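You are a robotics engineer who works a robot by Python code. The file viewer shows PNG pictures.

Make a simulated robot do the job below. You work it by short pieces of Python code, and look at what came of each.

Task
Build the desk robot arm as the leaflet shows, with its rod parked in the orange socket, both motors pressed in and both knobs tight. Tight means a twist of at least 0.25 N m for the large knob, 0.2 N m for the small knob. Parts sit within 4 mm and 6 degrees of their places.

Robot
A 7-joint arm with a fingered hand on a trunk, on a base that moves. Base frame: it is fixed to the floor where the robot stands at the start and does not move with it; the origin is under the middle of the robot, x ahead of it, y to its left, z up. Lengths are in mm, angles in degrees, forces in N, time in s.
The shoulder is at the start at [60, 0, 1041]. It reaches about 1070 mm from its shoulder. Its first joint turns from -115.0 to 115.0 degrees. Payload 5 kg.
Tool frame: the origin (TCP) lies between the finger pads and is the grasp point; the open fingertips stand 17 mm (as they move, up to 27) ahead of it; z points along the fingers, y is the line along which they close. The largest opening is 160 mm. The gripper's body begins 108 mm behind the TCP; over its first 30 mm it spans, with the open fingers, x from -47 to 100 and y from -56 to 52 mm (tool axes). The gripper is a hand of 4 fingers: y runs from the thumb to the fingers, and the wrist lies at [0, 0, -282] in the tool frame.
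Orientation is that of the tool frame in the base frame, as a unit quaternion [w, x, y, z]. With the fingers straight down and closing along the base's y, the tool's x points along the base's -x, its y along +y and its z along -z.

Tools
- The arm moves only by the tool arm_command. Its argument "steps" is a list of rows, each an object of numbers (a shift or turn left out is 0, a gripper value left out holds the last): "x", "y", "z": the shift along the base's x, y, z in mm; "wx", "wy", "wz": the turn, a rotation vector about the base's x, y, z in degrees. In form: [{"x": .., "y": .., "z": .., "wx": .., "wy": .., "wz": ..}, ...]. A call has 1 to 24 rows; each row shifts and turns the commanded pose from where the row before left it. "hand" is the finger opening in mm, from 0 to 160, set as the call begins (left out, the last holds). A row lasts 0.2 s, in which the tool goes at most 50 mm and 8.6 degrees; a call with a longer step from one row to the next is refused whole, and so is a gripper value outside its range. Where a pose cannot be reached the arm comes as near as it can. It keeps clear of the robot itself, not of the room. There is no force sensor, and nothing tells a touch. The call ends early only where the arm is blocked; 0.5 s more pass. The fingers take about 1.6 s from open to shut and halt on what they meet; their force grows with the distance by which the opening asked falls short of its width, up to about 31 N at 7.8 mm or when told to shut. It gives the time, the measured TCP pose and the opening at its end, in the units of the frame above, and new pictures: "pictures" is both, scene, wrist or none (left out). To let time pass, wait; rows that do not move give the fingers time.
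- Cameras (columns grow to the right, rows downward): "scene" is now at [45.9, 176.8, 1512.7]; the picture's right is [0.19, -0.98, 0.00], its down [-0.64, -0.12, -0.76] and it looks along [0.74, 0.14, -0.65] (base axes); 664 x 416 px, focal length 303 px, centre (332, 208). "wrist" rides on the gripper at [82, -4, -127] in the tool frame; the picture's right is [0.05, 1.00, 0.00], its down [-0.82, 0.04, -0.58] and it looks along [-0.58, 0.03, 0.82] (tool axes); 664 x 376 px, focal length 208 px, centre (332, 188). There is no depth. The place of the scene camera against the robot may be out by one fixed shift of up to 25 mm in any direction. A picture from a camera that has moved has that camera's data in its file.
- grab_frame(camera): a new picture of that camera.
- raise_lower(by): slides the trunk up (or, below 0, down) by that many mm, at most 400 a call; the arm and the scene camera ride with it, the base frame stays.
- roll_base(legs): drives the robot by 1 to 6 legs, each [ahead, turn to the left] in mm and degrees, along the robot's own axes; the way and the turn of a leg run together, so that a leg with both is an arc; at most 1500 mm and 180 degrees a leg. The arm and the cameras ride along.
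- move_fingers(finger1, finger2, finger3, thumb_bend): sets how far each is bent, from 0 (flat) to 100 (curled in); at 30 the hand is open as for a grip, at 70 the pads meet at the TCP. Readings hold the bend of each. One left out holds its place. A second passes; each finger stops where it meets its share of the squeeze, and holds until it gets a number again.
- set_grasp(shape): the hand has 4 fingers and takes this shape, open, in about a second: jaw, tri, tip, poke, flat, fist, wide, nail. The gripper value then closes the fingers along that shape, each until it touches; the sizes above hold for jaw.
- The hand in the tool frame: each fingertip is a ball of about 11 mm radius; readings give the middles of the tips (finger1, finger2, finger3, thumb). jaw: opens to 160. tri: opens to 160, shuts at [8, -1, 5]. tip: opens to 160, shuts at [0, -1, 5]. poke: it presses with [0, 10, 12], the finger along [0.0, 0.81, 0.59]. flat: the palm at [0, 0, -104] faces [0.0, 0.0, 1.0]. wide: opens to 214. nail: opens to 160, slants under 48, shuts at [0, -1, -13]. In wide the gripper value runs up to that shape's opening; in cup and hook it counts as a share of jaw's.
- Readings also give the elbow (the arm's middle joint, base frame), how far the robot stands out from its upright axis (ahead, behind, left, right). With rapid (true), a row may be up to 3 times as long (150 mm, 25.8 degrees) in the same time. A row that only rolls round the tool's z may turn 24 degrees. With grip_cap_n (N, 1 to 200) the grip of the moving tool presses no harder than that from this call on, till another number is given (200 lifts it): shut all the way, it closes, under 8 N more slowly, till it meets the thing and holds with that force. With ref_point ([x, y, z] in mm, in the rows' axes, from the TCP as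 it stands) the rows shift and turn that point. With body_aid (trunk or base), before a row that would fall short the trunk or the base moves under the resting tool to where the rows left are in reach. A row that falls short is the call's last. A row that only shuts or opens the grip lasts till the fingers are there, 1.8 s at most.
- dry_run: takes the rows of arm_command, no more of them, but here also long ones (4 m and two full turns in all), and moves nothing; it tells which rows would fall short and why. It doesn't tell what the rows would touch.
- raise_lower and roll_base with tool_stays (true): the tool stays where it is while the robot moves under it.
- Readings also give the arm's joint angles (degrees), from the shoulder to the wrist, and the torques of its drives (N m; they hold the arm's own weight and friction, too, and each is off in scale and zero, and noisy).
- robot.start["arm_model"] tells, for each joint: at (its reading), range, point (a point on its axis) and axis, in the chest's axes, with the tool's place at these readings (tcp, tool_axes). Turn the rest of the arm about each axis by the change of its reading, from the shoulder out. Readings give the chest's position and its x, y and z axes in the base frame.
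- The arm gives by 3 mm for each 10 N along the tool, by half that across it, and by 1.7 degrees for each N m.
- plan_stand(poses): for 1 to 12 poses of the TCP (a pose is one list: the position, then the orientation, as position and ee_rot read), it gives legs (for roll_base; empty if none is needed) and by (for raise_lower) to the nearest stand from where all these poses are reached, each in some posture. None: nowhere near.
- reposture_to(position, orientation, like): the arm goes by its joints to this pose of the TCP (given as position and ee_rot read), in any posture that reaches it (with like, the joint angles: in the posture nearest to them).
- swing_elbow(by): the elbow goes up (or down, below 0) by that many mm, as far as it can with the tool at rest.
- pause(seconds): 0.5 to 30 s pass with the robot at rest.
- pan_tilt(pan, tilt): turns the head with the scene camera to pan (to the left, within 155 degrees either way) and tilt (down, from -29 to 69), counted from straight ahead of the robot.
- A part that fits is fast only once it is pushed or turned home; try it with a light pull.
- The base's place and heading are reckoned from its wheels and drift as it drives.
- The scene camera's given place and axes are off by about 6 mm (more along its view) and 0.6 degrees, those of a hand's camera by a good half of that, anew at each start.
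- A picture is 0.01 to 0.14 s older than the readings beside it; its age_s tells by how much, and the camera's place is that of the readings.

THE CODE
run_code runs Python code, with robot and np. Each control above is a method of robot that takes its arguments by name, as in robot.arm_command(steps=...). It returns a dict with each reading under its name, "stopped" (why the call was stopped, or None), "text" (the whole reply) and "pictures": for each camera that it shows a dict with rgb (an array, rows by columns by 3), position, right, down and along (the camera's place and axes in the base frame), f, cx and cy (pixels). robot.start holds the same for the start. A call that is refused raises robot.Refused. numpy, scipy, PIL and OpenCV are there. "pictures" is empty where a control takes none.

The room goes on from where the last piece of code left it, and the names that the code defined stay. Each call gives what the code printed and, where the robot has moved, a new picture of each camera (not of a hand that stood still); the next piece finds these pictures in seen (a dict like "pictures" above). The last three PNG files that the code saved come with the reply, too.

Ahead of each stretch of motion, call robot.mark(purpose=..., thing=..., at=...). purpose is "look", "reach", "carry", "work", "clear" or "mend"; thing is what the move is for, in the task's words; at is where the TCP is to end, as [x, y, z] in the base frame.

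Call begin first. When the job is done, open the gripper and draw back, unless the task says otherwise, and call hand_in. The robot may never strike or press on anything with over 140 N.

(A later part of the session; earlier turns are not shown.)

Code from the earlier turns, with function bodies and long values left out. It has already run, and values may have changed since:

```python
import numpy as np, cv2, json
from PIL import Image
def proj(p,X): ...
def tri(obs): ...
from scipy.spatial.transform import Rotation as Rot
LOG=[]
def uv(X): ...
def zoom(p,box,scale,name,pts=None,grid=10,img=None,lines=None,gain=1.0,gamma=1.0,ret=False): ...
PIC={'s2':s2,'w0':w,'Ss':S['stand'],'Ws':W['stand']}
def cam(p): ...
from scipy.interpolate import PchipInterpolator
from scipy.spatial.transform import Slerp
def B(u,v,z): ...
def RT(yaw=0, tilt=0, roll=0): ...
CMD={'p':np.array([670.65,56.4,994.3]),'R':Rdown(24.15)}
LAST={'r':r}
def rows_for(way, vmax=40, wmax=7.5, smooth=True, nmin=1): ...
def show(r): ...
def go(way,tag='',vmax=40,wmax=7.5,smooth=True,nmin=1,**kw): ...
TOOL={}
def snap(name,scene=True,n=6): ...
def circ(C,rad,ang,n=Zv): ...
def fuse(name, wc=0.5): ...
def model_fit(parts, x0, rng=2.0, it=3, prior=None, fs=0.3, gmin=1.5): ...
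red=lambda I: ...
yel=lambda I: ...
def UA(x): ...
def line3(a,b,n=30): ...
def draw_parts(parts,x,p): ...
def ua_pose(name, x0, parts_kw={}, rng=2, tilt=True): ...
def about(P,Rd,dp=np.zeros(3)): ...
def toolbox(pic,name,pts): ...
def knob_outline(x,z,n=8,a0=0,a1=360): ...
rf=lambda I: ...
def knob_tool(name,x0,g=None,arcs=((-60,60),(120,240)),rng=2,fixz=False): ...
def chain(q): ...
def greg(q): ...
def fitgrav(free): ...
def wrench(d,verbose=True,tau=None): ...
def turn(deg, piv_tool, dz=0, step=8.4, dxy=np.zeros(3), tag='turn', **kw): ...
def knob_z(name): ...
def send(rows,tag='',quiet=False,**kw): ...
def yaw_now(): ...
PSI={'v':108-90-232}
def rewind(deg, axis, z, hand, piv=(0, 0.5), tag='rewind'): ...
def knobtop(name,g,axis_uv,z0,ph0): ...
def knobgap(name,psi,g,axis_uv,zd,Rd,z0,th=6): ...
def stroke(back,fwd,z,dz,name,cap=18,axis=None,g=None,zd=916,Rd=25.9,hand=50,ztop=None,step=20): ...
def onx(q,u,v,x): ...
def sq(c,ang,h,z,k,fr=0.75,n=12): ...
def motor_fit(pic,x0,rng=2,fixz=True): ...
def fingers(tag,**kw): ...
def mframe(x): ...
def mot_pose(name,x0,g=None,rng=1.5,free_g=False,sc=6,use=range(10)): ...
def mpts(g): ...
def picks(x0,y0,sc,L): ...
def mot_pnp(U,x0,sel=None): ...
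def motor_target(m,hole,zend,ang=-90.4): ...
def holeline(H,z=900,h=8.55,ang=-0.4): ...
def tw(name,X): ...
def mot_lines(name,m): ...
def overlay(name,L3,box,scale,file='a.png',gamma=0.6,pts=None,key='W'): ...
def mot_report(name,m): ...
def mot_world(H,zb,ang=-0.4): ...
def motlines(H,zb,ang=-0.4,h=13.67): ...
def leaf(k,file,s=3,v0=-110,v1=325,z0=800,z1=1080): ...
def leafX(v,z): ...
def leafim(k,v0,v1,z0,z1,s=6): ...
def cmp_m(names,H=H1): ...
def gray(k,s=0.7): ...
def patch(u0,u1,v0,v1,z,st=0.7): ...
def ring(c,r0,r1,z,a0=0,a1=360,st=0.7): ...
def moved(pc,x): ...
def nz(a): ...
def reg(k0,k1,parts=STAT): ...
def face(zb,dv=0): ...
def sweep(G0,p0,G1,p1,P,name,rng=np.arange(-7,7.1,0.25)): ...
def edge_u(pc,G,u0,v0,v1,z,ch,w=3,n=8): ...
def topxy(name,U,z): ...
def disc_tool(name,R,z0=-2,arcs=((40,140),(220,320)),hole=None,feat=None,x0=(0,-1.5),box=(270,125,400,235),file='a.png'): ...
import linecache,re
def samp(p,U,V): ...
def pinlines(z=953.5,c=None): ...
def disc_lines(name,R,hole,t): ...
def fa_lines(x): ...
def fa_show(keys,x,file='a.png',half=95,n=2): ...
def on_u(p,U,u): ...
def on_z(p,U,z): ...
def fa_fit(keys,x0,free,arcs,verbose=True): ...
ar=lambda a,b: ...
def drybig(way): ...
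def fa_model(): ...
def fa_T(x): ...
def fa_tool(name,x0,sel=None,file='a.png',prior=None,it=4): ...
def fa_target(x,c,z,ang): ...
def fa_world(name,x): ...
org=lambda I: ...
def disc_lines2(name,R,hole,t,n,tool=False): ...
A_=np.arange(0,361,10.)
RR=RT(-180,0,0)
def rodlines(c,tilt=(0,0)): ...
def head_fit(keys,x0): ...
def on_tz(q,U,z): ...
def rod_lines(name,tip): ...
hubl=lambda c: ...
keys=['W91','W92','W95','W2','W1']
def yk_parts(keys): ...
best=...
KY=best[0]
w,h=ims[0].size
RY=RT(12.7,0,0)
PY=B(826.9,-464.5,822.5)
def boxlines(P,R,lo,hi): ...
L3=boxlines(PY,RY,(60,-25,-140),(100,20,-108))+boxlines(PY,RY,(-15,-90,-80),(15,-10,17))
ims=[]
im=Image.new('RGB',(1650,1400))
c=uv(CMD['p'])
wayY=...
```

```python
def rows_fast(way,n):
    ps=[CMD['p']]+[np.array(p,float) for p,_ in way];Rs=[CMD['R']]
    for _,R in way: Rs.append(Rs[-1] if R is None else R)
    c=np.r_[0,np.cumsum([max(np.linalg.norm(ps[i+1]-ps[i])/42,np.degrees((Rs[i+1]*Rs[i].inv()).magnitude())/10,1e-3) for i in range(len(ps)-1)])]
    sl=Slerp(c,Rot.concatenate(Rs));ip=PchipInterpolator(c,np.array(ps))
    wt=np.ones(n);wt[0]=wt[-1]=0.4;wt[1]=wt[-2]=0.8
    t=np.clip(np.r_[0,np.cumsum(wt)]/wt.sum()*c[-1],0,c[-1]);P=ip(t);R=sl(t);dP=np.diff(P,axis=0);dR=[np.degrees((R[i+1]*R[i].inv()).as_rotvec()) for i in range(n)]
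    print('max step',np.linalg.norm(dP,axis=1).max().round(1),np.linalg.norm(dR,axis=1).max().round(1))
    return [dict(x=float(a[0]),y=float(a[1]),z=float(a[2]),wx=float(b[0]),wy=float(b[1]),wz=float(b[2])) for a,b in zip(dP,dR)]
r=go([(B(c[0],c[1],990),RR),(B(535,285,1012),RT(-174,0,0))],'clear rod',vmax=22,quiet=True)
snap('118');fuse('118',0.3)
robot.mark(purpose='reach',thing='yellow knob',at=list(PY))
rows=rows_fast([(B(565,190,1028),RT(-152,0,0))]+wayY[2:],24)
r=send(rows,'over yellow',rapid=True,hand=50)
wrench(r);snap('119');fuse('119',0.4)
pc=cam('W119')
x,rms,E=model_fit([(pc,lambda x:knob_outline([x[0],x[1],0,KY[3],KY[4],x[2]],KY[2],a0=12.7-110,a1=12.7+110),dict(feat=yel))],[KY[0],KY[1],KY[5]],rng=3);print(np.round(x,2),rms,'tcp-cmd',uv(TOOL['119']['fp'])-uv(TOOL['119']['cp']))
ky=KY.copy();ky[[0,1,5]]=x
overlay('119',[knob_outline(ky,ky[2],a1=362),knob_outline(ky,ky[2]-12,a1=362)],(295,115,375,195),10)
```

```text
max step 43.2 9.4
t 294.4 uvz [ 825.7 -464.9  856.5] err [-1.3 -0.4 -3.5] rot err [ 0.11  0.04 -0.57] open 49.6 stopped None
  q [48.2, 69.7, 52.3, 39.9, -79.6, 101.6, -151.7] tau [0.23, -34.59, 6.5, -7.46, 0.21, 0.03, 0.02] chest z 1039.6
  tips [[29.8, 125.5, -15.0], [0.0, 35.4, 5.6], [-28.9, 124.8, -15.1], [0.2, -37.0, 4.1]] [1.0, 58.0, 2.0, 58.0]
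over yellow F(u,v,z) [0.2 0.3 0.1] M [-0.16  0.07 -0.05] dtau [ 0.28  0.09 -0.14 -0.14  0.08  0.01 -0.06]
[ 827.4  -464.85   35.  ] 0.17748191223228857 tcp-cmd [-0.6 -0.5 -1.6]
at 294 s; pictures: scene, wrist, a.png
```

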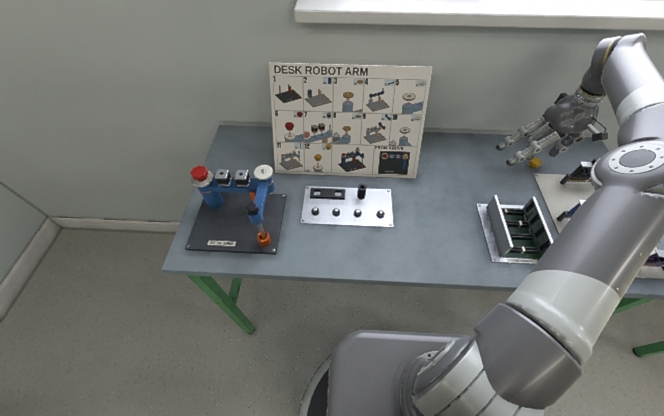

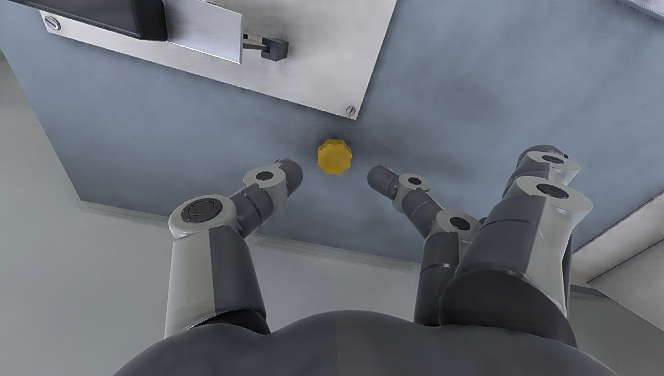

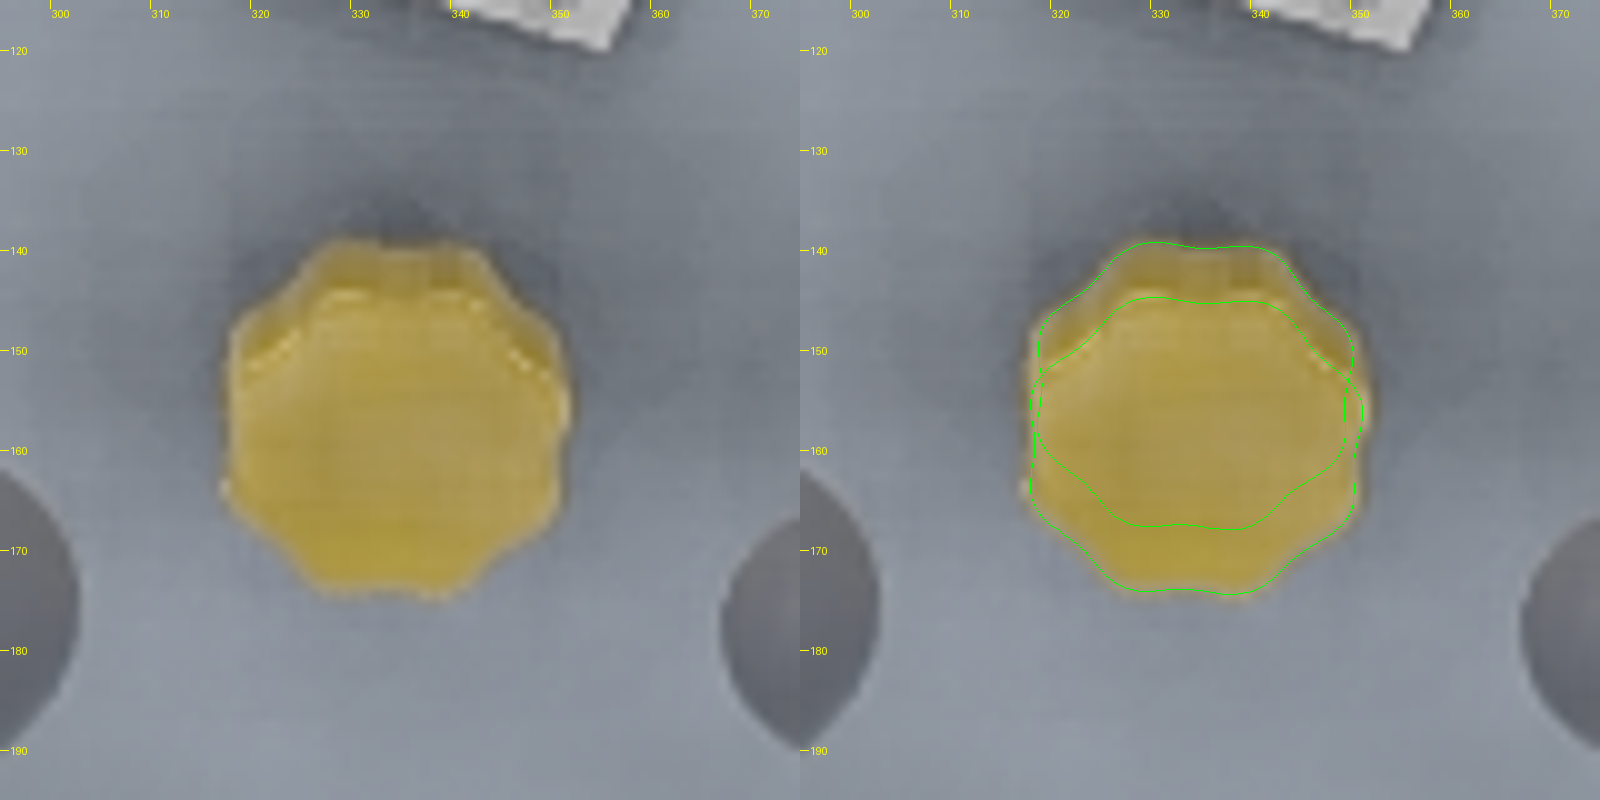

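```python
r=go([(B(827.9,-464.3,823.2),RY)],'at yellow',vmax=13);wrench(r)
r=send([dict(x=0)]*3,'grip yellow',hand=0,grip_cap_n=16);wrench(r)
snap('120',scene=False);fuse('120',0.4)
robot.mark(purpose='carry',thing='yellow knob',at=list(B(641.2,306.2,975)))
r=go([(B(827.9,-464.3,835),RY),(B(824,-458,858),RY)],'lift yellow',vmax=10);wrench(r)
snap('121',scene=False);fuse('121',0.4)
ims=[]
for n in ['120','121']:
    x,im_=knob_tool(n,[0,0,-1.2,0,0,22.5],g=KY,rng=2.5);ims.append(im_)
im=Image.new('RGB',(ims[0].width*2,ims[0].height))
for i,a in enumerate(ims): im.paste(a,(i*a.width,0))
im.save('a.png')
```

```text
t 295.6 uvz [ 826.7 -466.2  821.7] err [-1.2 -1.9 -1.5] rot err [ 0.11  0.04 -0.06] open 49.6 stopped None
  q [48.9, 71.6, 52.1, 42.1, -78.8, 97.4, -149.2] tau [0.61, -33.75, 6.43, -7.2, 0.17, 0.02, 0.14] chest z 1039.6
  tips [[29.8, 125.5, -15.0], [0.0, 35.4, 5.6], [-28.9, 124.8, -15.1], [0.2, -37.0, 4.1]] [1.0, 58.0, 2.0, 58.0]
at yellow F(u,v,z) [0.2 0.7 1.4] M [-0.2   0.09  0.07] dtau [ 0.66  1.02 -0.55 -0.04  0.05 -0.    0.06]
t 297.7 uvz [ 825.3 -465.1  821.3] err [-2.6 -0.8 -1.9] rot err [0.07 0.15 0.05] open 28.1 stopped None
  q [48.9, 71.6, 52.1, 42.1, -78.8, 97.3, -149.2] tau [-0.6, -34.54, 6.7, -7.19, 0.12, 0.04, 0.1] chest z 1039.6
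  tips [[30.8, 104.1, 1.4], [-0.1, 21.6, 6.3], [-29.6, 102.5, 0.4], [0.0, -25.9, 3.5]] [19.0, 64.0, 21.0, 63.0]
grip yellow F(u,v,z) [-0.3 -0.2  0.4] M [ 0.06 -0.09  0.02] dtau [-0.55  0.23 -0.28 -0.02  0.    0.02  0.02]
t 299.2 uvz [ 821.4 -458.7  856.6] err [-2.6 -0.7 -1.4] rot err [0.07 0.15 0.05] open 28.1 stopped None
  q [49.1, 68.3, 51.7, 43.2, -77.8, 99.7, -150.1] tau [-0.31, -33.68, 6.38, -7.74, 0.08, 0.18, -0.03] chest z 1039.5
  tips [[30.3, 93.8, 4.0], [-0.1, 21.6, 6.3], [-29.8, 94.6, 5.0], [0.0, -25.9, 3.5]] [27.0, 64.0, 27.0, 63.0]
lift yellow F(u,v,z) [0.5 0.2 0.3] M [-0.08 -0.11 -0.1 ] dtau [-0.26  0.59 -0.53 -0.27 -0.05  0.16 -0.11]
120 knob top (tool) [ 0.16 -0.66 -0.99] tilt [-1.1  0.3] phase 23.0 rms 0.2
121 knob top (tool) [ 1.19 -0.93 -3.24] tilt [3.7 1.3] phase 21.7 rms 0.21
at 299 s; pictures: scene, wrist, a.png
```

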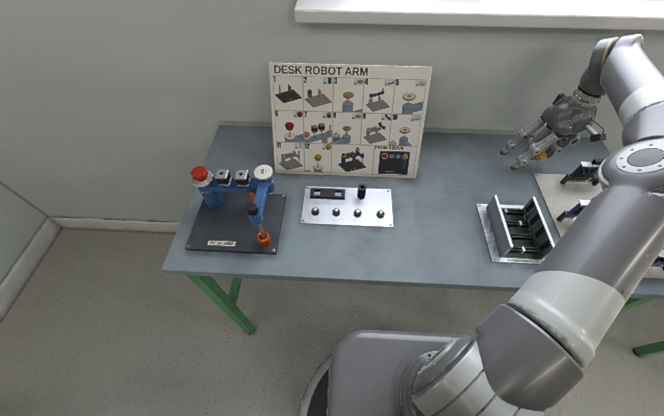

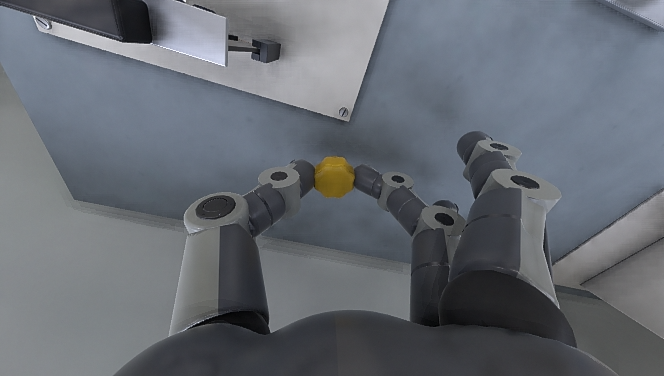

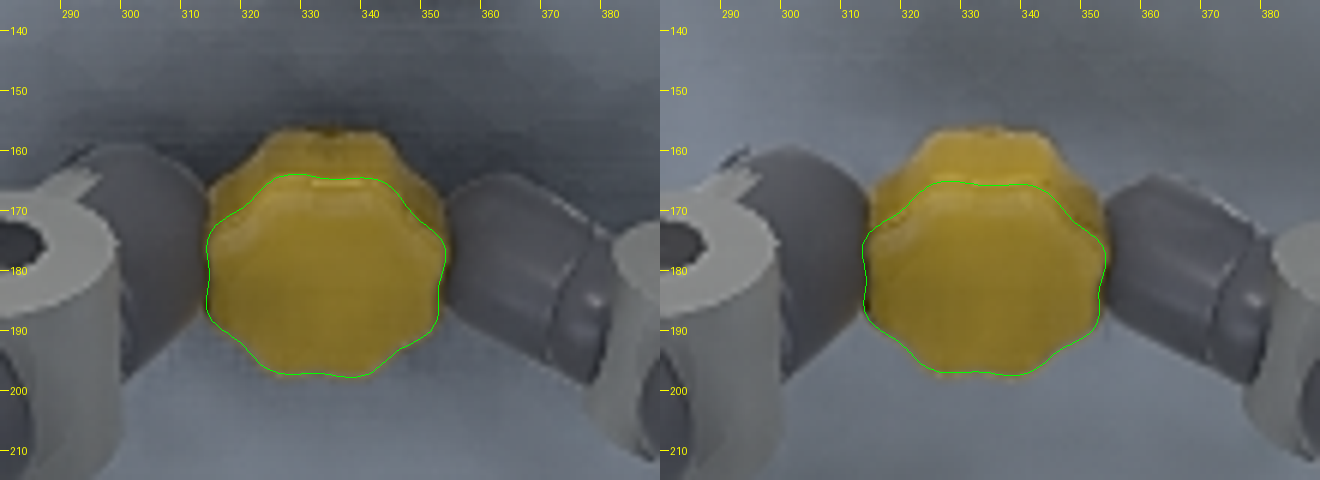

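```python
tK=np.array([0.1,-0.7,-1.2]);RK=RT(52,0,0);PSI['v']=52
PIN=np.array([641.1,306.0])
c=uv(B(*PIN,953.5+8+22.5)-RK.apply(tK))+[0.4,-0.3,1.2];print(c)
r=go([(B(780,-380,945),RY),(B(690,-70,1020),RT(24,0,0)),(B(648,235,1025),RT(46,0,0)),(B(c[0],c[1]-2,1004),RK),(B(*c),RK)],'yellow over pin',vmax=40)
wrench(r);snap('122');fuse('122',0.3)
x,im_=knob_tool('122',[*tK,0,0,22.5],g=KY,rng=2,fixz=True);im_.save('b.png')
print('knob bottom',uv(tw('122',tK+[0,0,22.5])))
pc=cam('W122')
kb=lambda name,z,rr:tw(name,np.c_[tK[0]+rr*np.cos(np.radians(A_)),tK[1]+rr*np.sin(np.radians(A_)),np.full(len(A_),tK[2]+z)])
overlay('122',[circ(B(*PIN,946),21.8,A_),circ(B(*PIN,940),21.8,A_),circ(B(*PIN,953.5),3.1,A_),kb('122',22.5,9.5)],(295,115,375,210),10)
```

```text
[641.  306.2 984. ]
t 304.3 uvz [641.6 305.6 983. ] err [ 0.6 -0.6 -1. ] rot err [-0.25 -0.05 -0.26] open 28.0 stopped None
  q [4.7, 44.1, 70.5, 86.6, -70.6, 94.9, -101.9] tau [0.41, -22.28, 9.15, -7.98, 0.17, -0.1, 0.17] chest z 1040.7
  tips [[30.3, 93.8, 4.0], [-0.1, 21.6, 6.3], [-29.8, 94.6, 5.0], [0.0, -25.9, 3.5]] [27.0, 65.0, 27.0, 63.0]
yellow over pin F(u,v,z) [0.4 0.2 0.1] M [-0.14  0.13  0.09] dtau [ 0.46 -0.25  0.2   0.29  0.05 -0.06  0.09]
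122 knob top (tool) [-0.29 -0.53 -1.19] tilt [-1.1 -0.6] phase 22.4 rms 0.3
knob bottom [642.2 305.5 962.1]
at 304 s; pictures: scene, wrist, b.png, a.png
```

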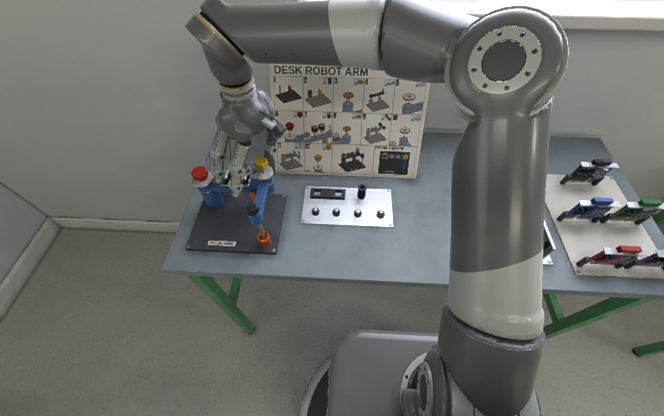

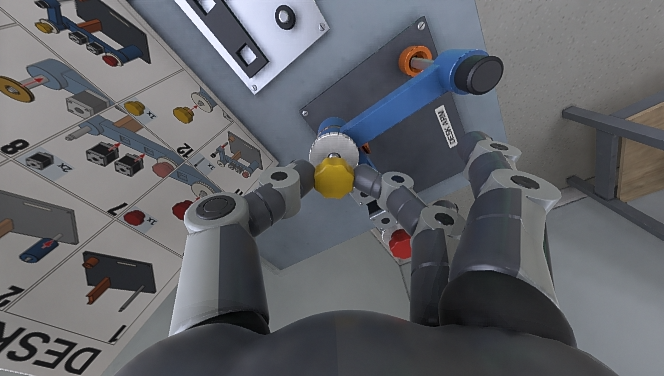

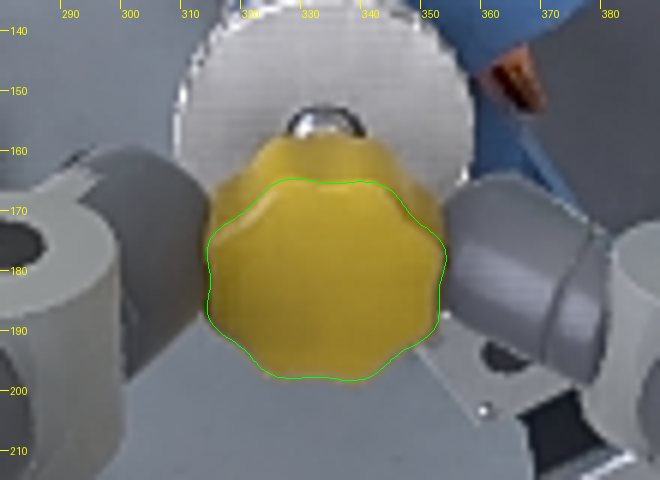

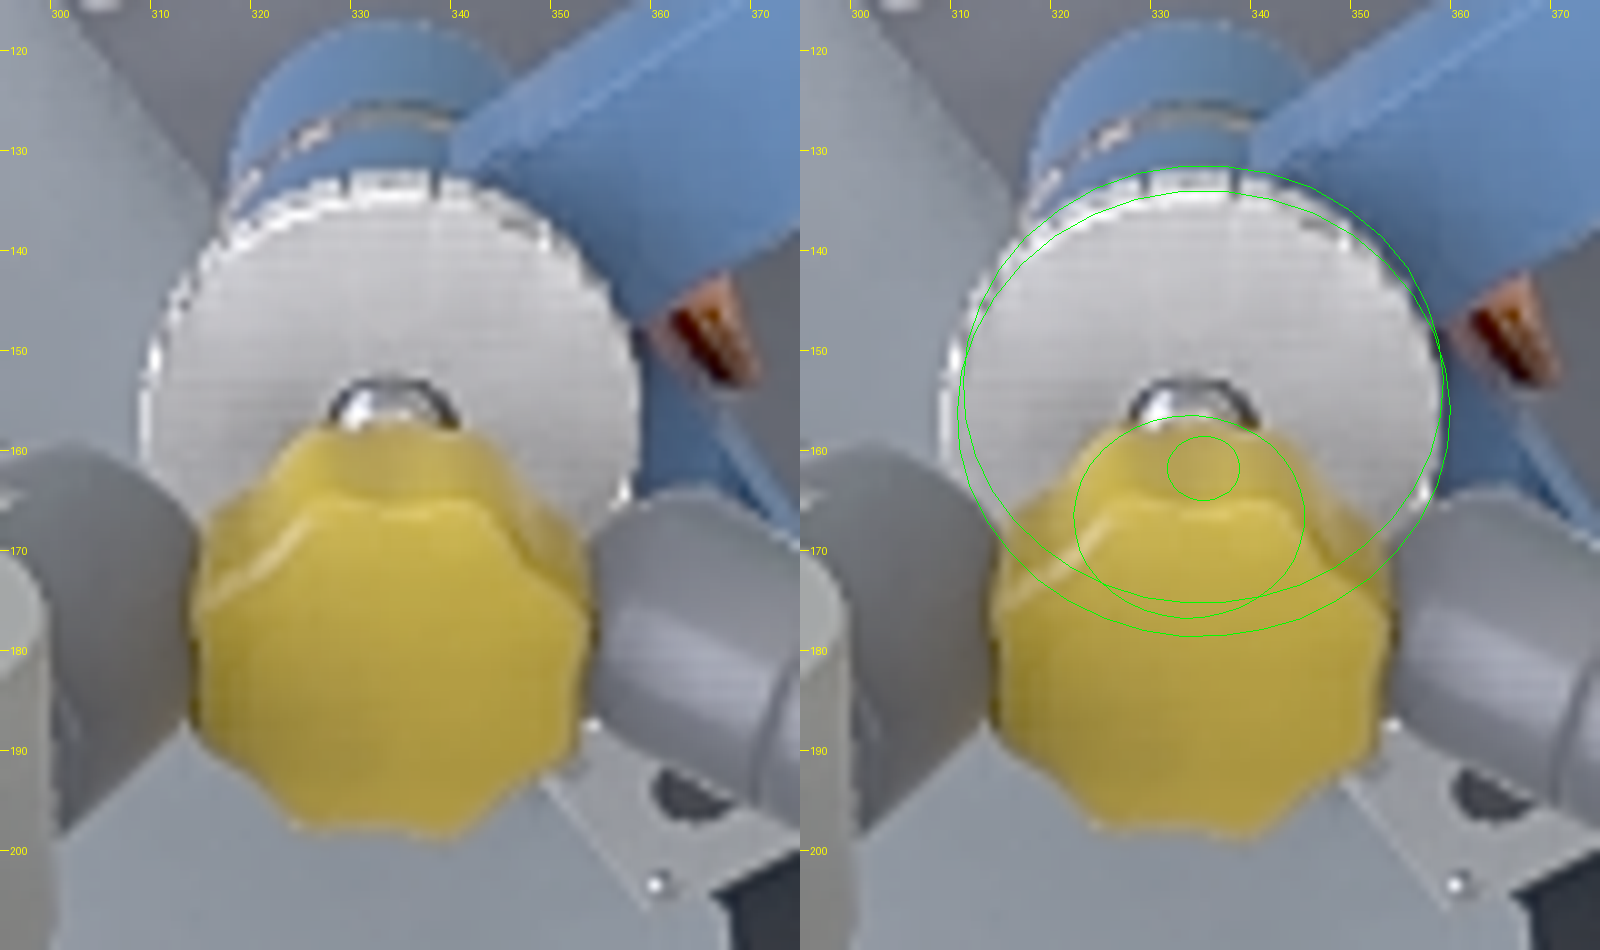

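```python
c=uv(CMD['p'])
r=go([(B(c[0],c[1],c[2]-11.5),RK)],'yellow on thread',vmax=3)
wrench(r);snap('123',scene=False);fuse('123',0.2)
x,im_=knob_tool('123',[*tK,0,0,22.5],g=KY,rng=2,fixz=True);im_.save('b.png')
print('knob bottom',uv(tw('123',tK+[0,0,22.5])))
overlay('123',[circ(B(*PIN,946),21.8,A_),circ(B(*PIN,940),21.8,A_),kb('123',22.5,9.5)],(295,115,375,210),10)
```

```text
t 305.5 uvz [639.  304.3 972.8] err [-2.  -1.9  0.3] rot err [ 0.    0.   -0.35] open 28.1 stopped None
  q [5.0, 44.6, 70.4, 87.7, -70.5, 93.3, -100.7] tau [0.06, -20.28, 7.68, -6.81, 0.0, -0.37, 0.08] chest z 1040.7
  tips [[30.3, 93.8, 4.0], [-0.1, 21.6, 6.3], [-29.8, 94.6, 5.0], [0.0, -25.9, 3.5]] [27.0, 65.0, 27.0, 63.0]
yellow on thread F(u,v,z) [-0.5 -0.5  5.2] M [-0.07  0.09 -0.  ] dtau [ 0.11  1.76 -1.38  1.38 -0.12 -0.32  0.  ]
123 knob top (tool) [-0.95 -0.65 -1.2 ] tilt [0.1 2.2] phase 22.3 rms 0.31
knob bottom [641.2 304.8 952.1]
at 306 s; pictures: scene, wrist, b.png, a.png
```

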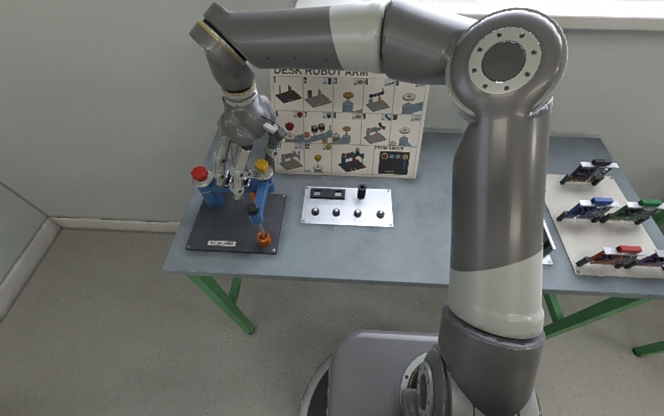

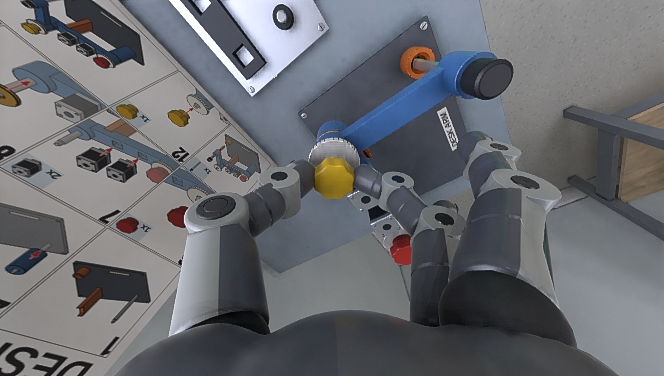

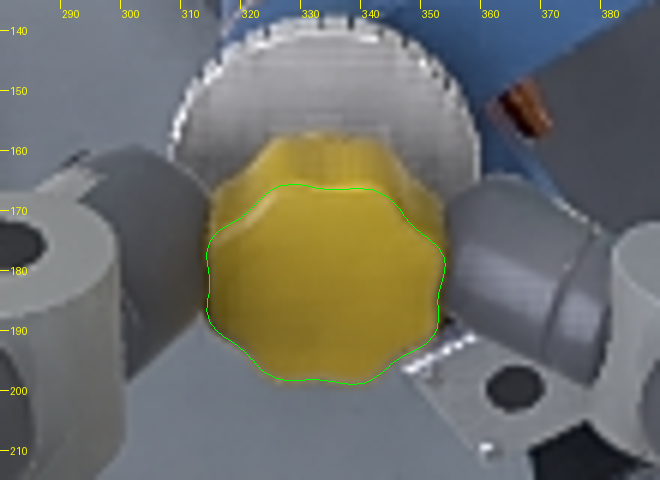

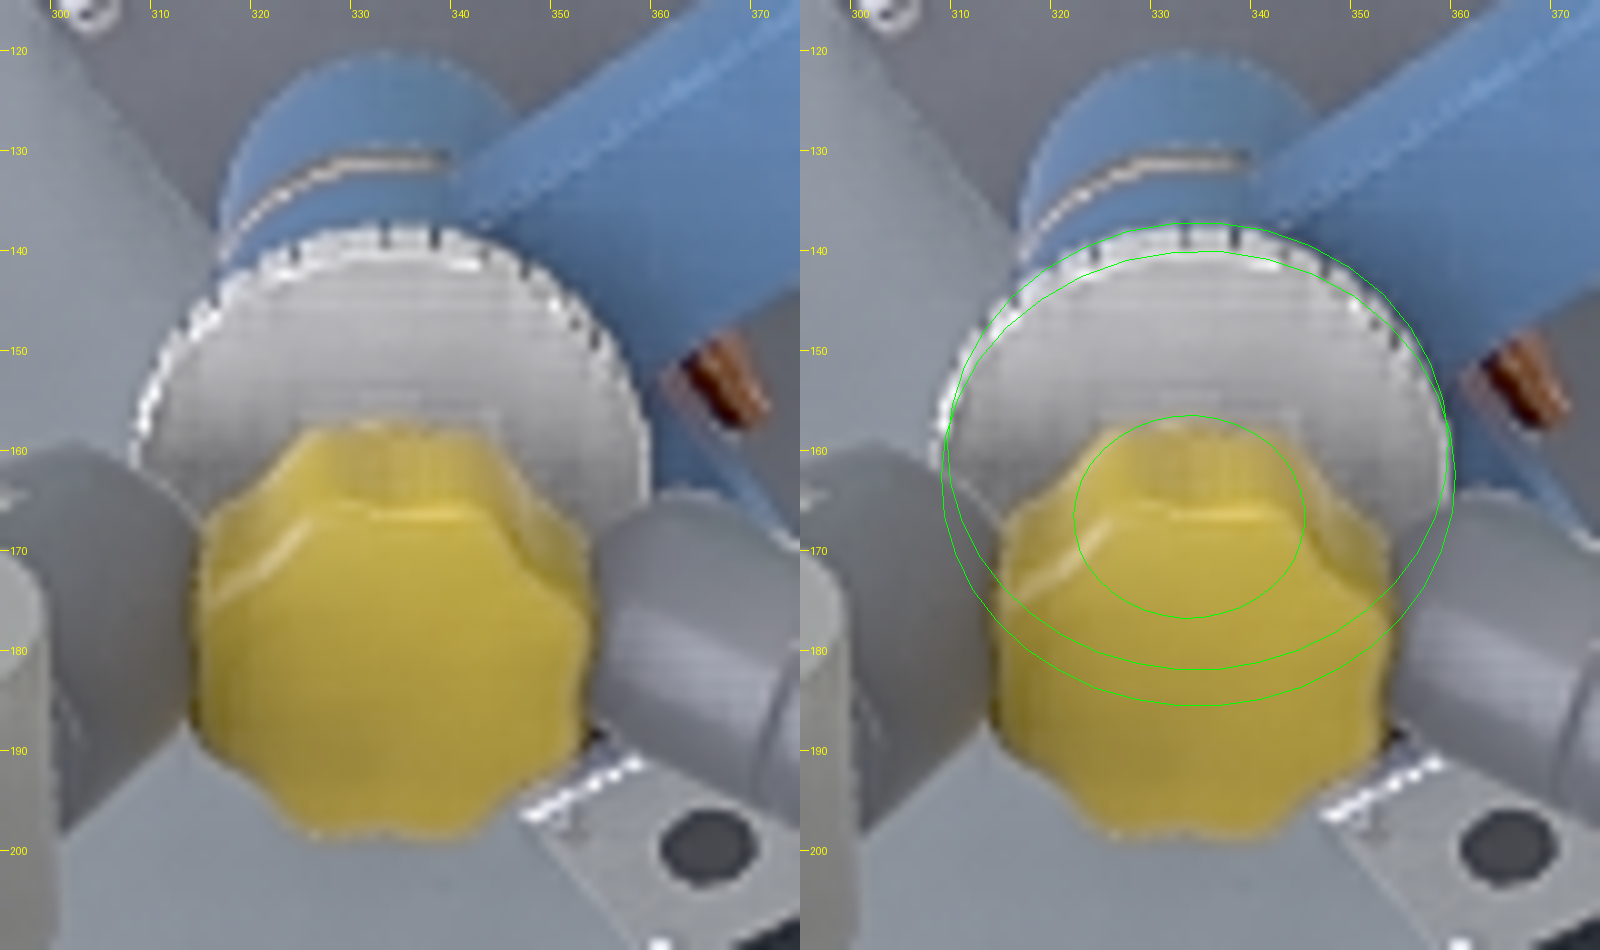

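```python
robot.mark(purpose='work',thing='yellow knob (screw on)',at=list(B(641.2,306,966)))
r=turn(264,(0,-0.5),dz=-0.8,step=16,tag='yellow turn1',rapid=True);PSI['v']-=264
snap('124',scene=False);fuse('124',0.2)
def yk_state(name,file='a.png'):
    psi=PSI['v'];pc=cam('W'+name);a=psi%360
    f=lambda x:circ(B(x[0],x[1],940),21.8,np.arange(a+180-50,a+180+50,2.))
    f2=lambda x:circ(B(x[0],x[1],946),21.8,np.arange(a+180+66,a+180+82,2.))
    f3=lambda x:circ(B(x[0],x[1],946),21.8,np.arange(a+180-82,a+180-66,2.))
    xd,rms,E=model_fit([(pc,ff,dict(feat=red)) for ff in (f,f2,f3)],list(PIN),rng=3)
    z0=uv(TOOL[name]['fp'])[2]+1.2
    print('disc axis',np.round(xd,1),round(rms,2),'tcp',uv(TOOL[name]['fp']),'cmd',uv(CMD['p']),end=' ');x=knobtop(name,KY,xd,z0,0)
    L=[circ(B(*xd,946),21.8,A_),circ(B(*xd,940),21.8,A_),knob_outline([xd[0]+x[2]*np.cos(np.radians(a+90)),xd[1]+x[2]*np.sin(np.radians(a+90)),0,KY[3],KY[4],x[1]],x[0],a1=362)]
    overlay(name,L,(295,125,375,210),9,file=file,gamma=0.9);return xd,x
yk_state('124')
```

```text
t 309.3 uvz [641.9 304.8 973.2] err [ 0.8 -0.7  1.5] rot err [-0.01 -0.11 -0.25] open 28.8 stopped None
  q [-14.4, 29.1, 34.4, 87.9, -40.4, 80.9, 150.8] tau [-0.94, -21.84, 3.78, -8.39, 0.47, 0.7, 0.14] chest z 1040.9
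  tips [[30.3, 93.8, 4.0], [0.8, 22.4, 4.9], [-29.8, 94.6, 5.0], [0.0, -25.9, 3.5]] [27.0, 65.0, 27.0, 63.0]
yellow turn1 F(u,v,z) [2.8 0.3 2.3] M [0.05 0.01 0.06] dtau [-0.89  1.45  0.43  1.85  0.51  0.69  0.06]
disc axis [640.6 306.1] 0.23 tcp [641.6 305.1 972.4] cmd [641.1 305.5 971.7] 124 knob top z 973.08 phase 36.7 side -0.09 rms 0.18
at 309 s; pictures: scene, wrist, a.png
```

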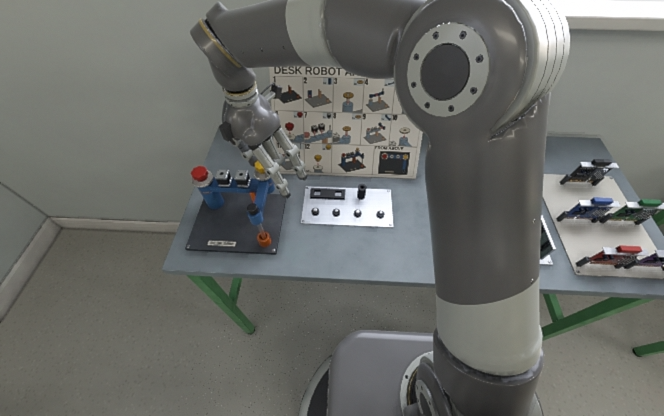

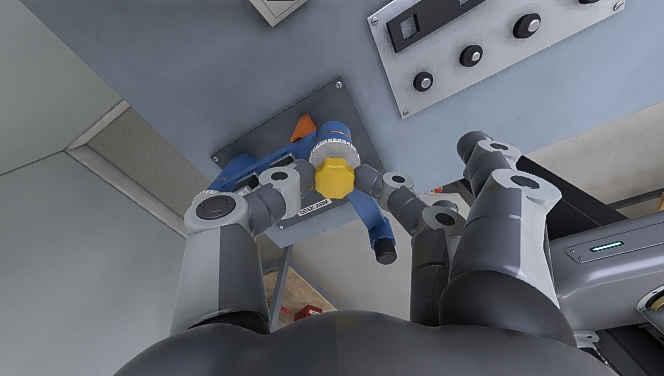

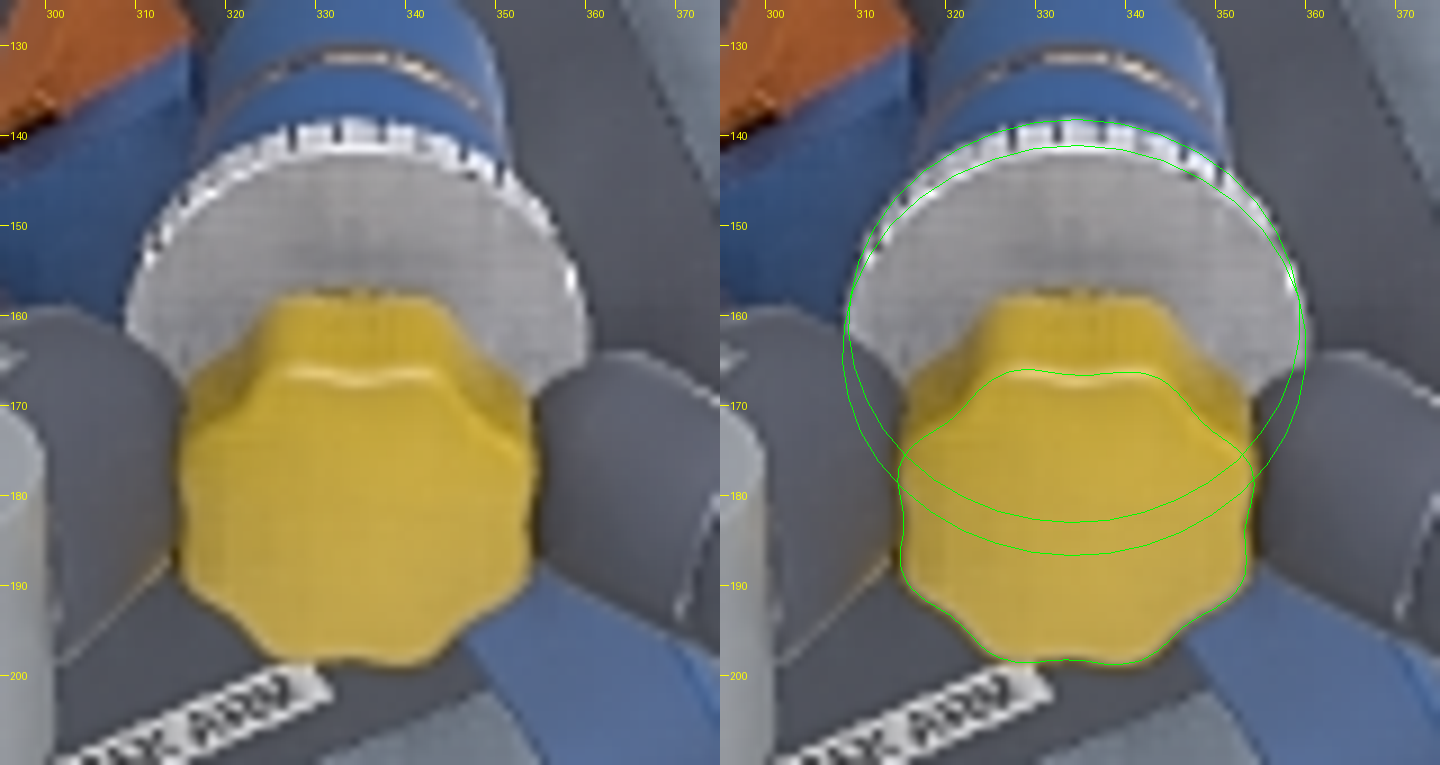

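```python
AX=B(641.5,305.8,0)
def ystroke(back,fwd,z,dz,name,cap=16,hand=46,step=20):
    rewind(back,AX,z,hand,piv=(0,-0.5))
    r=send([dict(x=0)]*2,'grip knob',hand=0,grip_cap_n=cap,quiet=True);print('grip',r['opening'],r['fingertips'][1],r['fingertips'][3]);wrench(r)
    if not (22<r['opening']<33): print('odd grip');snap(name,scene=False);fuse(name,0.3);return yk_state(name)
    r=turn(fwd,(0,-0.5),dz=dz,step=step,tag='knob turn',rapid=True);PSI['v']-=fwd
    snap(name,scene=False);fuse(name,0.3)
    return yk_state(name)
r=turn(9,(0,-0.5),dz=0,step=16,tag='yellow turn1b',rapid=True,quiet=True);PSI['v']-=9
ystroke(270,270,972.6,-1.3,'125')
```

```text
Traceback (most recent call last):
  File "code75", line 10, in turn
    r=send(rows,tag,**kw);wrench(r);return r
                          ~~~~~~^^^
  File "code74", line 25, in wrench
    q=d['joint angles'];dt=(np.array(d['joint torques']) if tau is None else tau)-((greg(q)@GX[:28])*(1+GX[28:35])+GX[35:42])
                                                                                    ~~~~^^^
  File "code74", line 10, in greg
    pts,axs,Rs,tcp=chain(q);A=np.zeros((7,28))
                   ~~~~~^^^
  File "code74", line 5, in chain
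    pts.append(R@P0[i]+t);axs.append(R@AX[i])
                                     ~^~~~~~
ValueError: matmul: Input operand 1 does not have enough dimensions (has 0, gufunc core with signature (n?,k),(k,m?)->(n?,m?) requires 1)
at 310 s; pictures: scene, wrist
```

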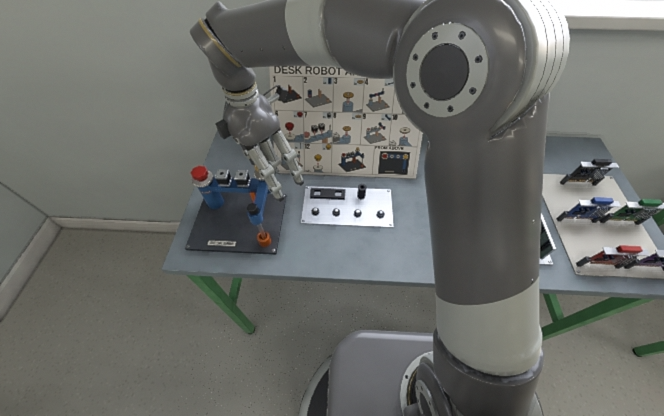

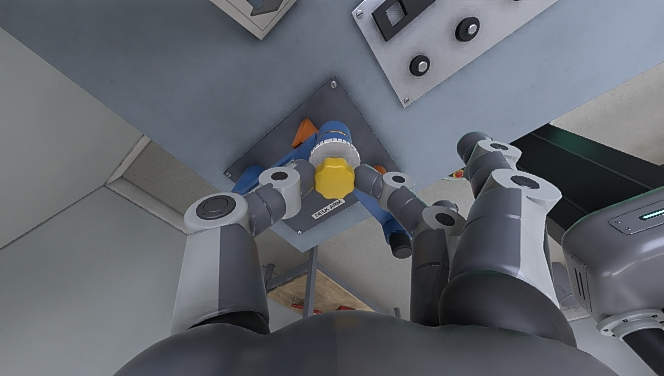

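```python
KAX=AX.copy()
src={k:''.join(v[2]) for k,v in linecache.cache.items() if k.startswith('code') and len(v)==4}
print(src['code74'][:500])
am=robot.start['arm_model']
line=[l for l in src['code74'].split('\n') if 'AX=' in l][0];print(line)
AX=np.array(am['axis'],float);AX/=np.linalg.norm(AX,axis=1)[:,None]
PSI['v']-=9
print(PSI,np.degrees((CMD['R']*RT(PSI['v'],0,0).inv()).magnitude()))
show(LAST['r']);wrench(LAST['r'])
for d in LOG:
    if d['tag']=='yellow turn1': wrench(d)
```

```text
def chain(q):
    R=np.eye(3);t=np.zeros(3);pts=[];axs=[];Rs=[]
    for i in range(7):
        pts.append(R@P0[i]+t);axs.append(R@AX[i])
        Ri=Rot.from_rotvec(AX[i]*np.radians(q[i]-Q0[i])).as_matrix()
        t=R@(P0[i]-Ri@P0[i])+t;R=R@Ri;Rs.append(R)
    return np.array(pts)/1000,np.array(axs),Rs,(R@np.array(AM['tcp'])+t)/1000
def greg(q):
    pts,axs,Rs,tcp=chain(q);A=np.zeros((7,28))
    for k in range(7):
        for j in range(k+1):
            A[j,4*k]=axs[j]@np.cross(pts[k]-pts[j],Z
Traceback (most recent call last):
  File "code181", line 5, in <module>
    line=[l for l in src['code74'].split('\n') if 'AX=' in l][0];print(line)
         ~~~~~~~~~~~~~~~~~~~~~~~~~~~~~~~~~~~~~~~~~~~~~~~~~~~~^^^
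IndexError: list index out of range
at 310 s; pictures: none, as the robot has not moved
```

```python
for k,s in src.items():
    for l in s.split('\n'):
        if re.search(r'\bAX\s*/?=',l): print(k,l[:250])
AX=np.array(robot.start['arm_model']['axis'],float);AX/=np.linalg.norm(AX,axis=1)[:,None]
PSI['v']-=9
print(PSI,np.degrees((CMD['R']*RT(PSI['v'],0,0).inv()).magnitude()))
show(LAST['r']);wrench(LAST['r'])
for d in LOG:
    if d['tag']=='yellow turn1': wrench(d)
print(uv(KAX))
```

```text
code6 P0=np.array(AM['point']);AX=np.array(AM['axis']);AX/=np.linalg.norm(AX,axis=1)[:,None];Q0=np.array(AM['at']);RNG=np.array(AM['range'])
code180 AX=B(641.5,305.8,0)
code181 line=[l for l in src['code74'].split('\n') if 'AX=' in l][0];print(line)
code181 AX=np.array(am['axis'],float);AX/=np.linalg.norm(AX,axis=1)[:,None]
{'v': -221} 6.3611093629270335e-15
t 309.9 uvz [641.8 304.9 973.1] err [ 0.7 -0.6  1.4] rot err [-0.02 -0.11 -0.36] open 28.8 stopped None
  q [-14.7, 29.0, 34.2, 87.8, -40.2, 81.0, 159.7] tau [-1.31, -21.73, 3.74, -8.28, 0.64, 0.52, 0.09] chest z 1040.3
  tips [[30.3, 93.8, 4.0], [0.8, 22.4, 4.9], [-29.8, 94.6, 5.0], [0.0, -25.9, 3.5]] [27.0, 64.0, 27.0, 63.0]
yellow turn1b F(u,v,z) [ 2.6 -0.2  3. ] M [-0.08 -0.02  0.01] dtau [-1.26  1.55  0.42  1.97  0.66  0.51  0.01]
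yellow turn1 F(u,v,z) [2.8 0.3 2.3] M [0.05 0.01 0.06] dtau [-0.89  1.45  0.43  1.85  0.51  0.69  0.06]
[641.5 305.8   0. ]
at 310 s; pictures: none, as the robot has not moved
```

```python
def ystroke(back,fwd,z,dz,name,cap=16,hand=46,step=20):
    rewind(back,KAX,z,hand,piv=(0,-0.5))
    r=send([dict(x=0)]*2,'grip knob',hand=0,grip_cap_n=cap,quiet=True);print('grip',r['opening'],r['fingertips'][1],r['fingertips'][3]);wrench(r)
    if not (22<r['opening']<33): print('odd grip');snap(name,scene=False);fuse(name,0.3);return yk_state(name)
    r=turn(fwd,(0,-0.5),dz=dz,step=step,tag='knob turn',rapid=True);PSI['v']-=fwd
    snap(name,scene=False);fuse(name,0.3)
    return yk_state(name)
ystroke(270,270,972.6,-1.3,'125',hand=50)
```

```text
t 314.3 uvz [639.7 305.2 972.2] err [-1.4 -0.9 -0.4] rot err [0.21 0.3  0.13] open 50.8 stopped None
  q [5.5, 44.9, 70.9, 88.0, -70.6, 93.2, -98.1] tau [-0.34, -22.64, 8.94, -8.01, 0.12, -0.08, 0.06] chest z 1040.5
  tips [[30.0, 125.0, -14.9], [0.6, 34.4, 6.1], [-30.1, 125.6, -14.3], [0.0, -38.2, 4.5]] [1.0, 58.0, 2.0, 57.0]
rewind F(u,v,z) [ 0.2  0.1 -0.1] M [ 0.03  0.07 -0.02] dtau [-0.29 -0.64 -0.22  0.12 -0.01 -0.02 -0.02]
grip 28.2 [0.0, 22.4, 6.3] [0.3, -25.0, 3.5]
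grip knob F(u,v,z) [-0.3 -0.4 -0.7] M [-0.01  0.01 -0.02] dtau [-0.05 -0.23  0.37 -0.33 -0.04 -0.14 -0.02]
t 319.6 uvz [641.4 306.  970.6] err [ 0.2  0.6 -0.7] rot err [-0.   0.  -0.7] open 27.7 stopped None
  q [-14.9, 29.2, 33.8, 87.9, -40.0, 80.8, 160.1] tau [-0.84, -23.14, 4.11, -9.23, 0.39, 0.46, 0.0] chest z 1041.0
  tips [[29.7, 95.9, 3.9], [0.0, 22.4, 6.3], [-31.4, 96.4, 3.9], [-0.1, -24.8, 4.3]] [26.0, 64.0, 24.0, 63.0]
knob turn F(u,v,z) [2.4 0.1 0.3] M [-0.01  0.04 -0.08] dtau [-0.79  0.23  0.8   1.    0.41  0.44 -0.08]
disc axis [640.3 306.2] 0.38 tcp [641.5 305.4 971. ] cmd [641.2 305.4 971.3] 125 knob top z 972.57 phase 30.5 side -0.12 rms 0.18
at 320 s; pictures: scene, wrist, a.png
```

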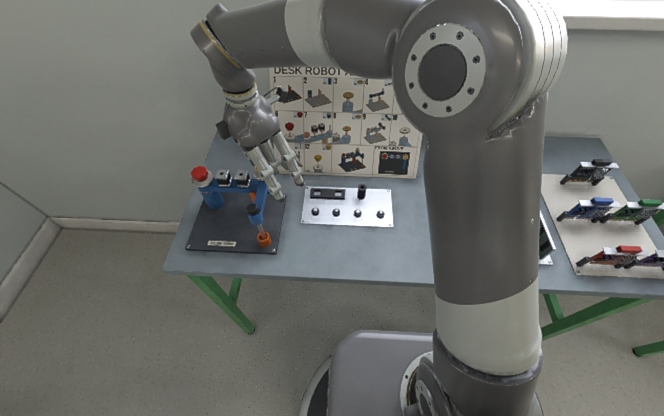

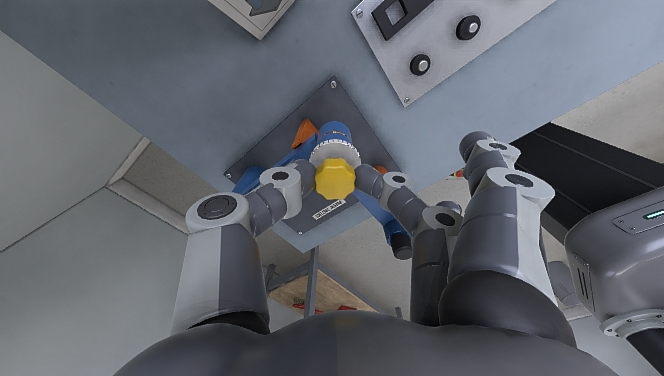

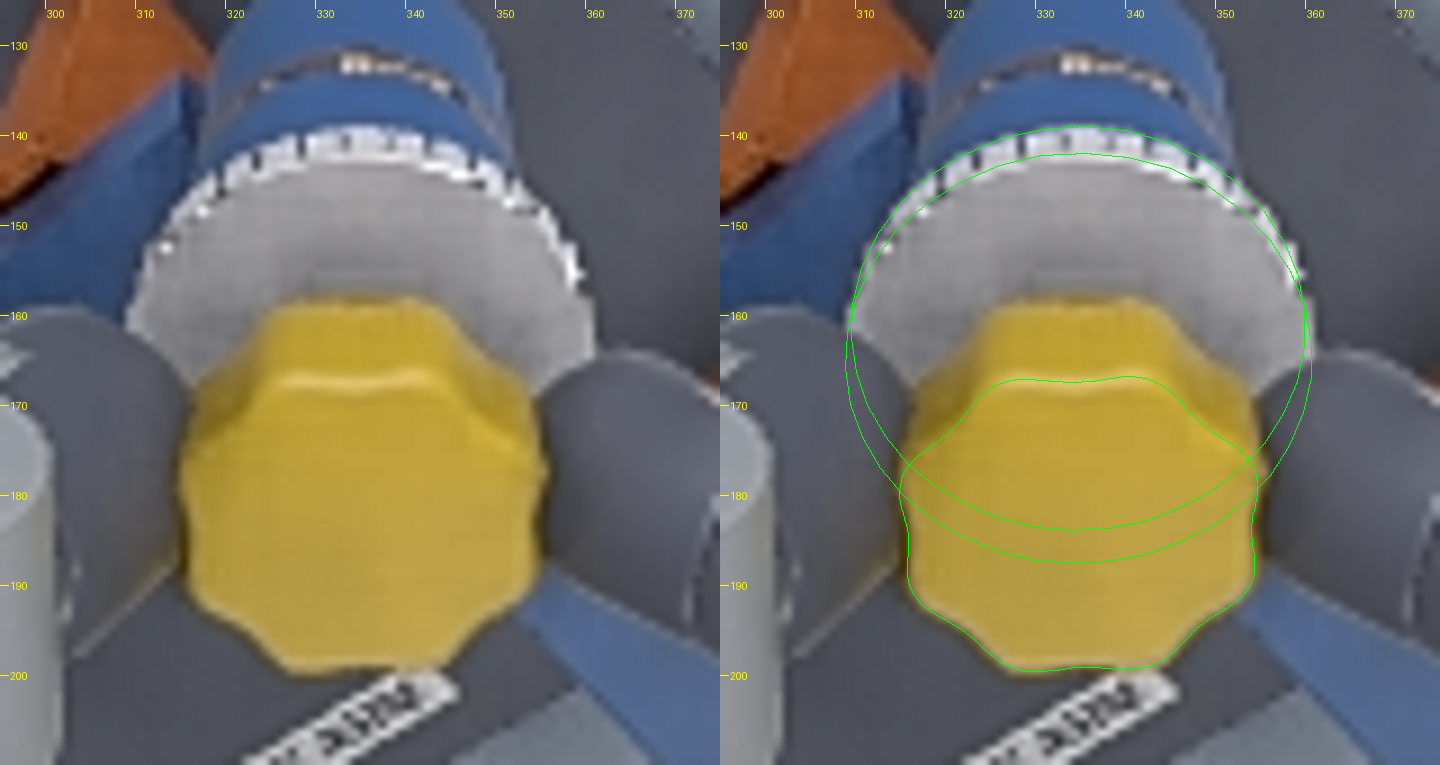

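```python
ystroke(270,270,971.6,-1.2,'126',hand=48)
if LAST['r']['joint torques'][6]<0.22:
    ystroke(270,270,970.6,-1.2,'127',hand=48)
```

```text
t 324.1 uvz [639.5 306.1 971. ] err [-1.6  0.  -0.6] rot err [0.21 0.3  0.13] open 47.7 stopped None
  q [5.6, 45.1, 71.3, 88.0, -70.9, 93.3, -97.9] tau [-0.1, -22.04, 8.69, -7.99, 0.15, 0.06, 0.09] chest z 1040.3
  tips [[29.9, 126.1, -14.8], [-0.1, 33.7, 6.2], [-29.5, 122.6, -13.2], [-0.2, -35.7, 4.0]] [1.0, 58.0, 2.0, 58.0]
rewind F(u,v,z) [0.  0.4 0.4] M [ 0.03 -0.05  0.01] dtau [-0.05 -0.06 -0.53  0.11  0.02  0.12  0.01]
grip 26.7 [0.6, 22.6, 5.8] [-0.2, -24.9, 3.9]
grip knob F(u,v,z) [ 1.  -1.1 -0.8] M [ 0.04  0.04 -0.03] dtau [-0.93 -0.28  0.93  0.04  0.3  -0.02 -0.03]
t 329.4 uvz [641.6 306.  969.9] err [ 0.4  0.6 -0.5] rot err [ 0.02  0.11 -0.58] open 25.3 stopped None
  q [-14.5, 29.3, 34.4, 87.9, -40.2, 80.6, 160.1] tau [-0.55, -22.51, 3.68, -10.44, -0.01, 0.01, 0.11] chest z 1040.7
  tips [[30.0, 103.2, 2.2], [0.6, 22.6, 5.8], [-29.5, 96.2, 4.0], [-0.2, -24.9, 3.9]] [18.0, 64.0, 26.0, 64.0]
knob turn F(u,v,z) [-0.3 -1.2  0.6] M [ 0.22 -0.04  0.03] dtau [-0.5   0.83  0.3  -0.22  0.   -0.    0.03]
disc axis [640.1 306.5] 0.19 tcp [641.4 306.2 970.5] cmd [641.2 305.4 970.4] 126 knob top z 971.72 phase 34.8 side -0.09 rms 0.17
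t 333.8 uvz [640.8 306.7 969.7] err [-0.3  0.6 -0.9] rot err [-0.07  0.09  0.13] open 48.1 stopped None
  q [5.4, 45.6, 71.4, 87.8, -71.6, 93.7, -97.8] tau [-0.33, -22.47, 8.88, -7.8, 0.17, -0.15, 0.15] chest z 1040.4
  tips [[30.2, 124.5, -15.7], [1.0, 34.9, 5.7], [-29.8, 122.9, -14.1], [0.7, -37.8, 4.3]] [1.0, 58.0, 1.0, 58.0]
rewind F(u,v,z) [ 0.1 -0.3  0.8] M [-0.01  0.06  0.07] dtau [-0.28 -0.34 -0.42  0.23  0.04 -0.1   0.07]
grip 25.5 [0.1, 22.8, 5.9] [0.1, -24.9, 4.5]
grip knob F(u,v,z) [ 2.2 -0.2 -2. ] M [ 0.01  0.02 -0.04] dtau [-0.87 -0.52  1.34  0.26  0.55  0.36 -0.04]
t 339.7 uvz [640.6 305.6 969. ] err [-0.6  0.2 -0.4] rot err [ 0.11 -0.02 -0.7 ] open 24.9 stopped None
  q [-13.9, 29.3, 35.2, 88.3, -40.5, 80.3, 160.8] tau [-0.14, -23.35, 3.18, -9.38, 0.12, 0.97, 0.1] chest z 1040.3
  tips [[29.6, 95.1, 4.2], [0.1, 22.8, 5.9], [-30.5, 106.5, -1.7], [0.1, -24.9, 4.5]] [27.0, 64.0, 15.0, 64.0]
knob turn F(u,v,z) [ 2.4  2.4 -1.2] M [ 0.08 -0.09  0.02] dtau [-0.09 -0.14 -0.29  0.82  0.13  0.96  0.02]
disc axis [640.3 306.1] 0.36 tcp [641.1 306.  968.6] cmd [641.2 305.4 969.4] 127 knob top z 970.65 phase 37.8 side -0.1 rms 0.16
at 340 s; pictures: scene, wrist, a.png
```

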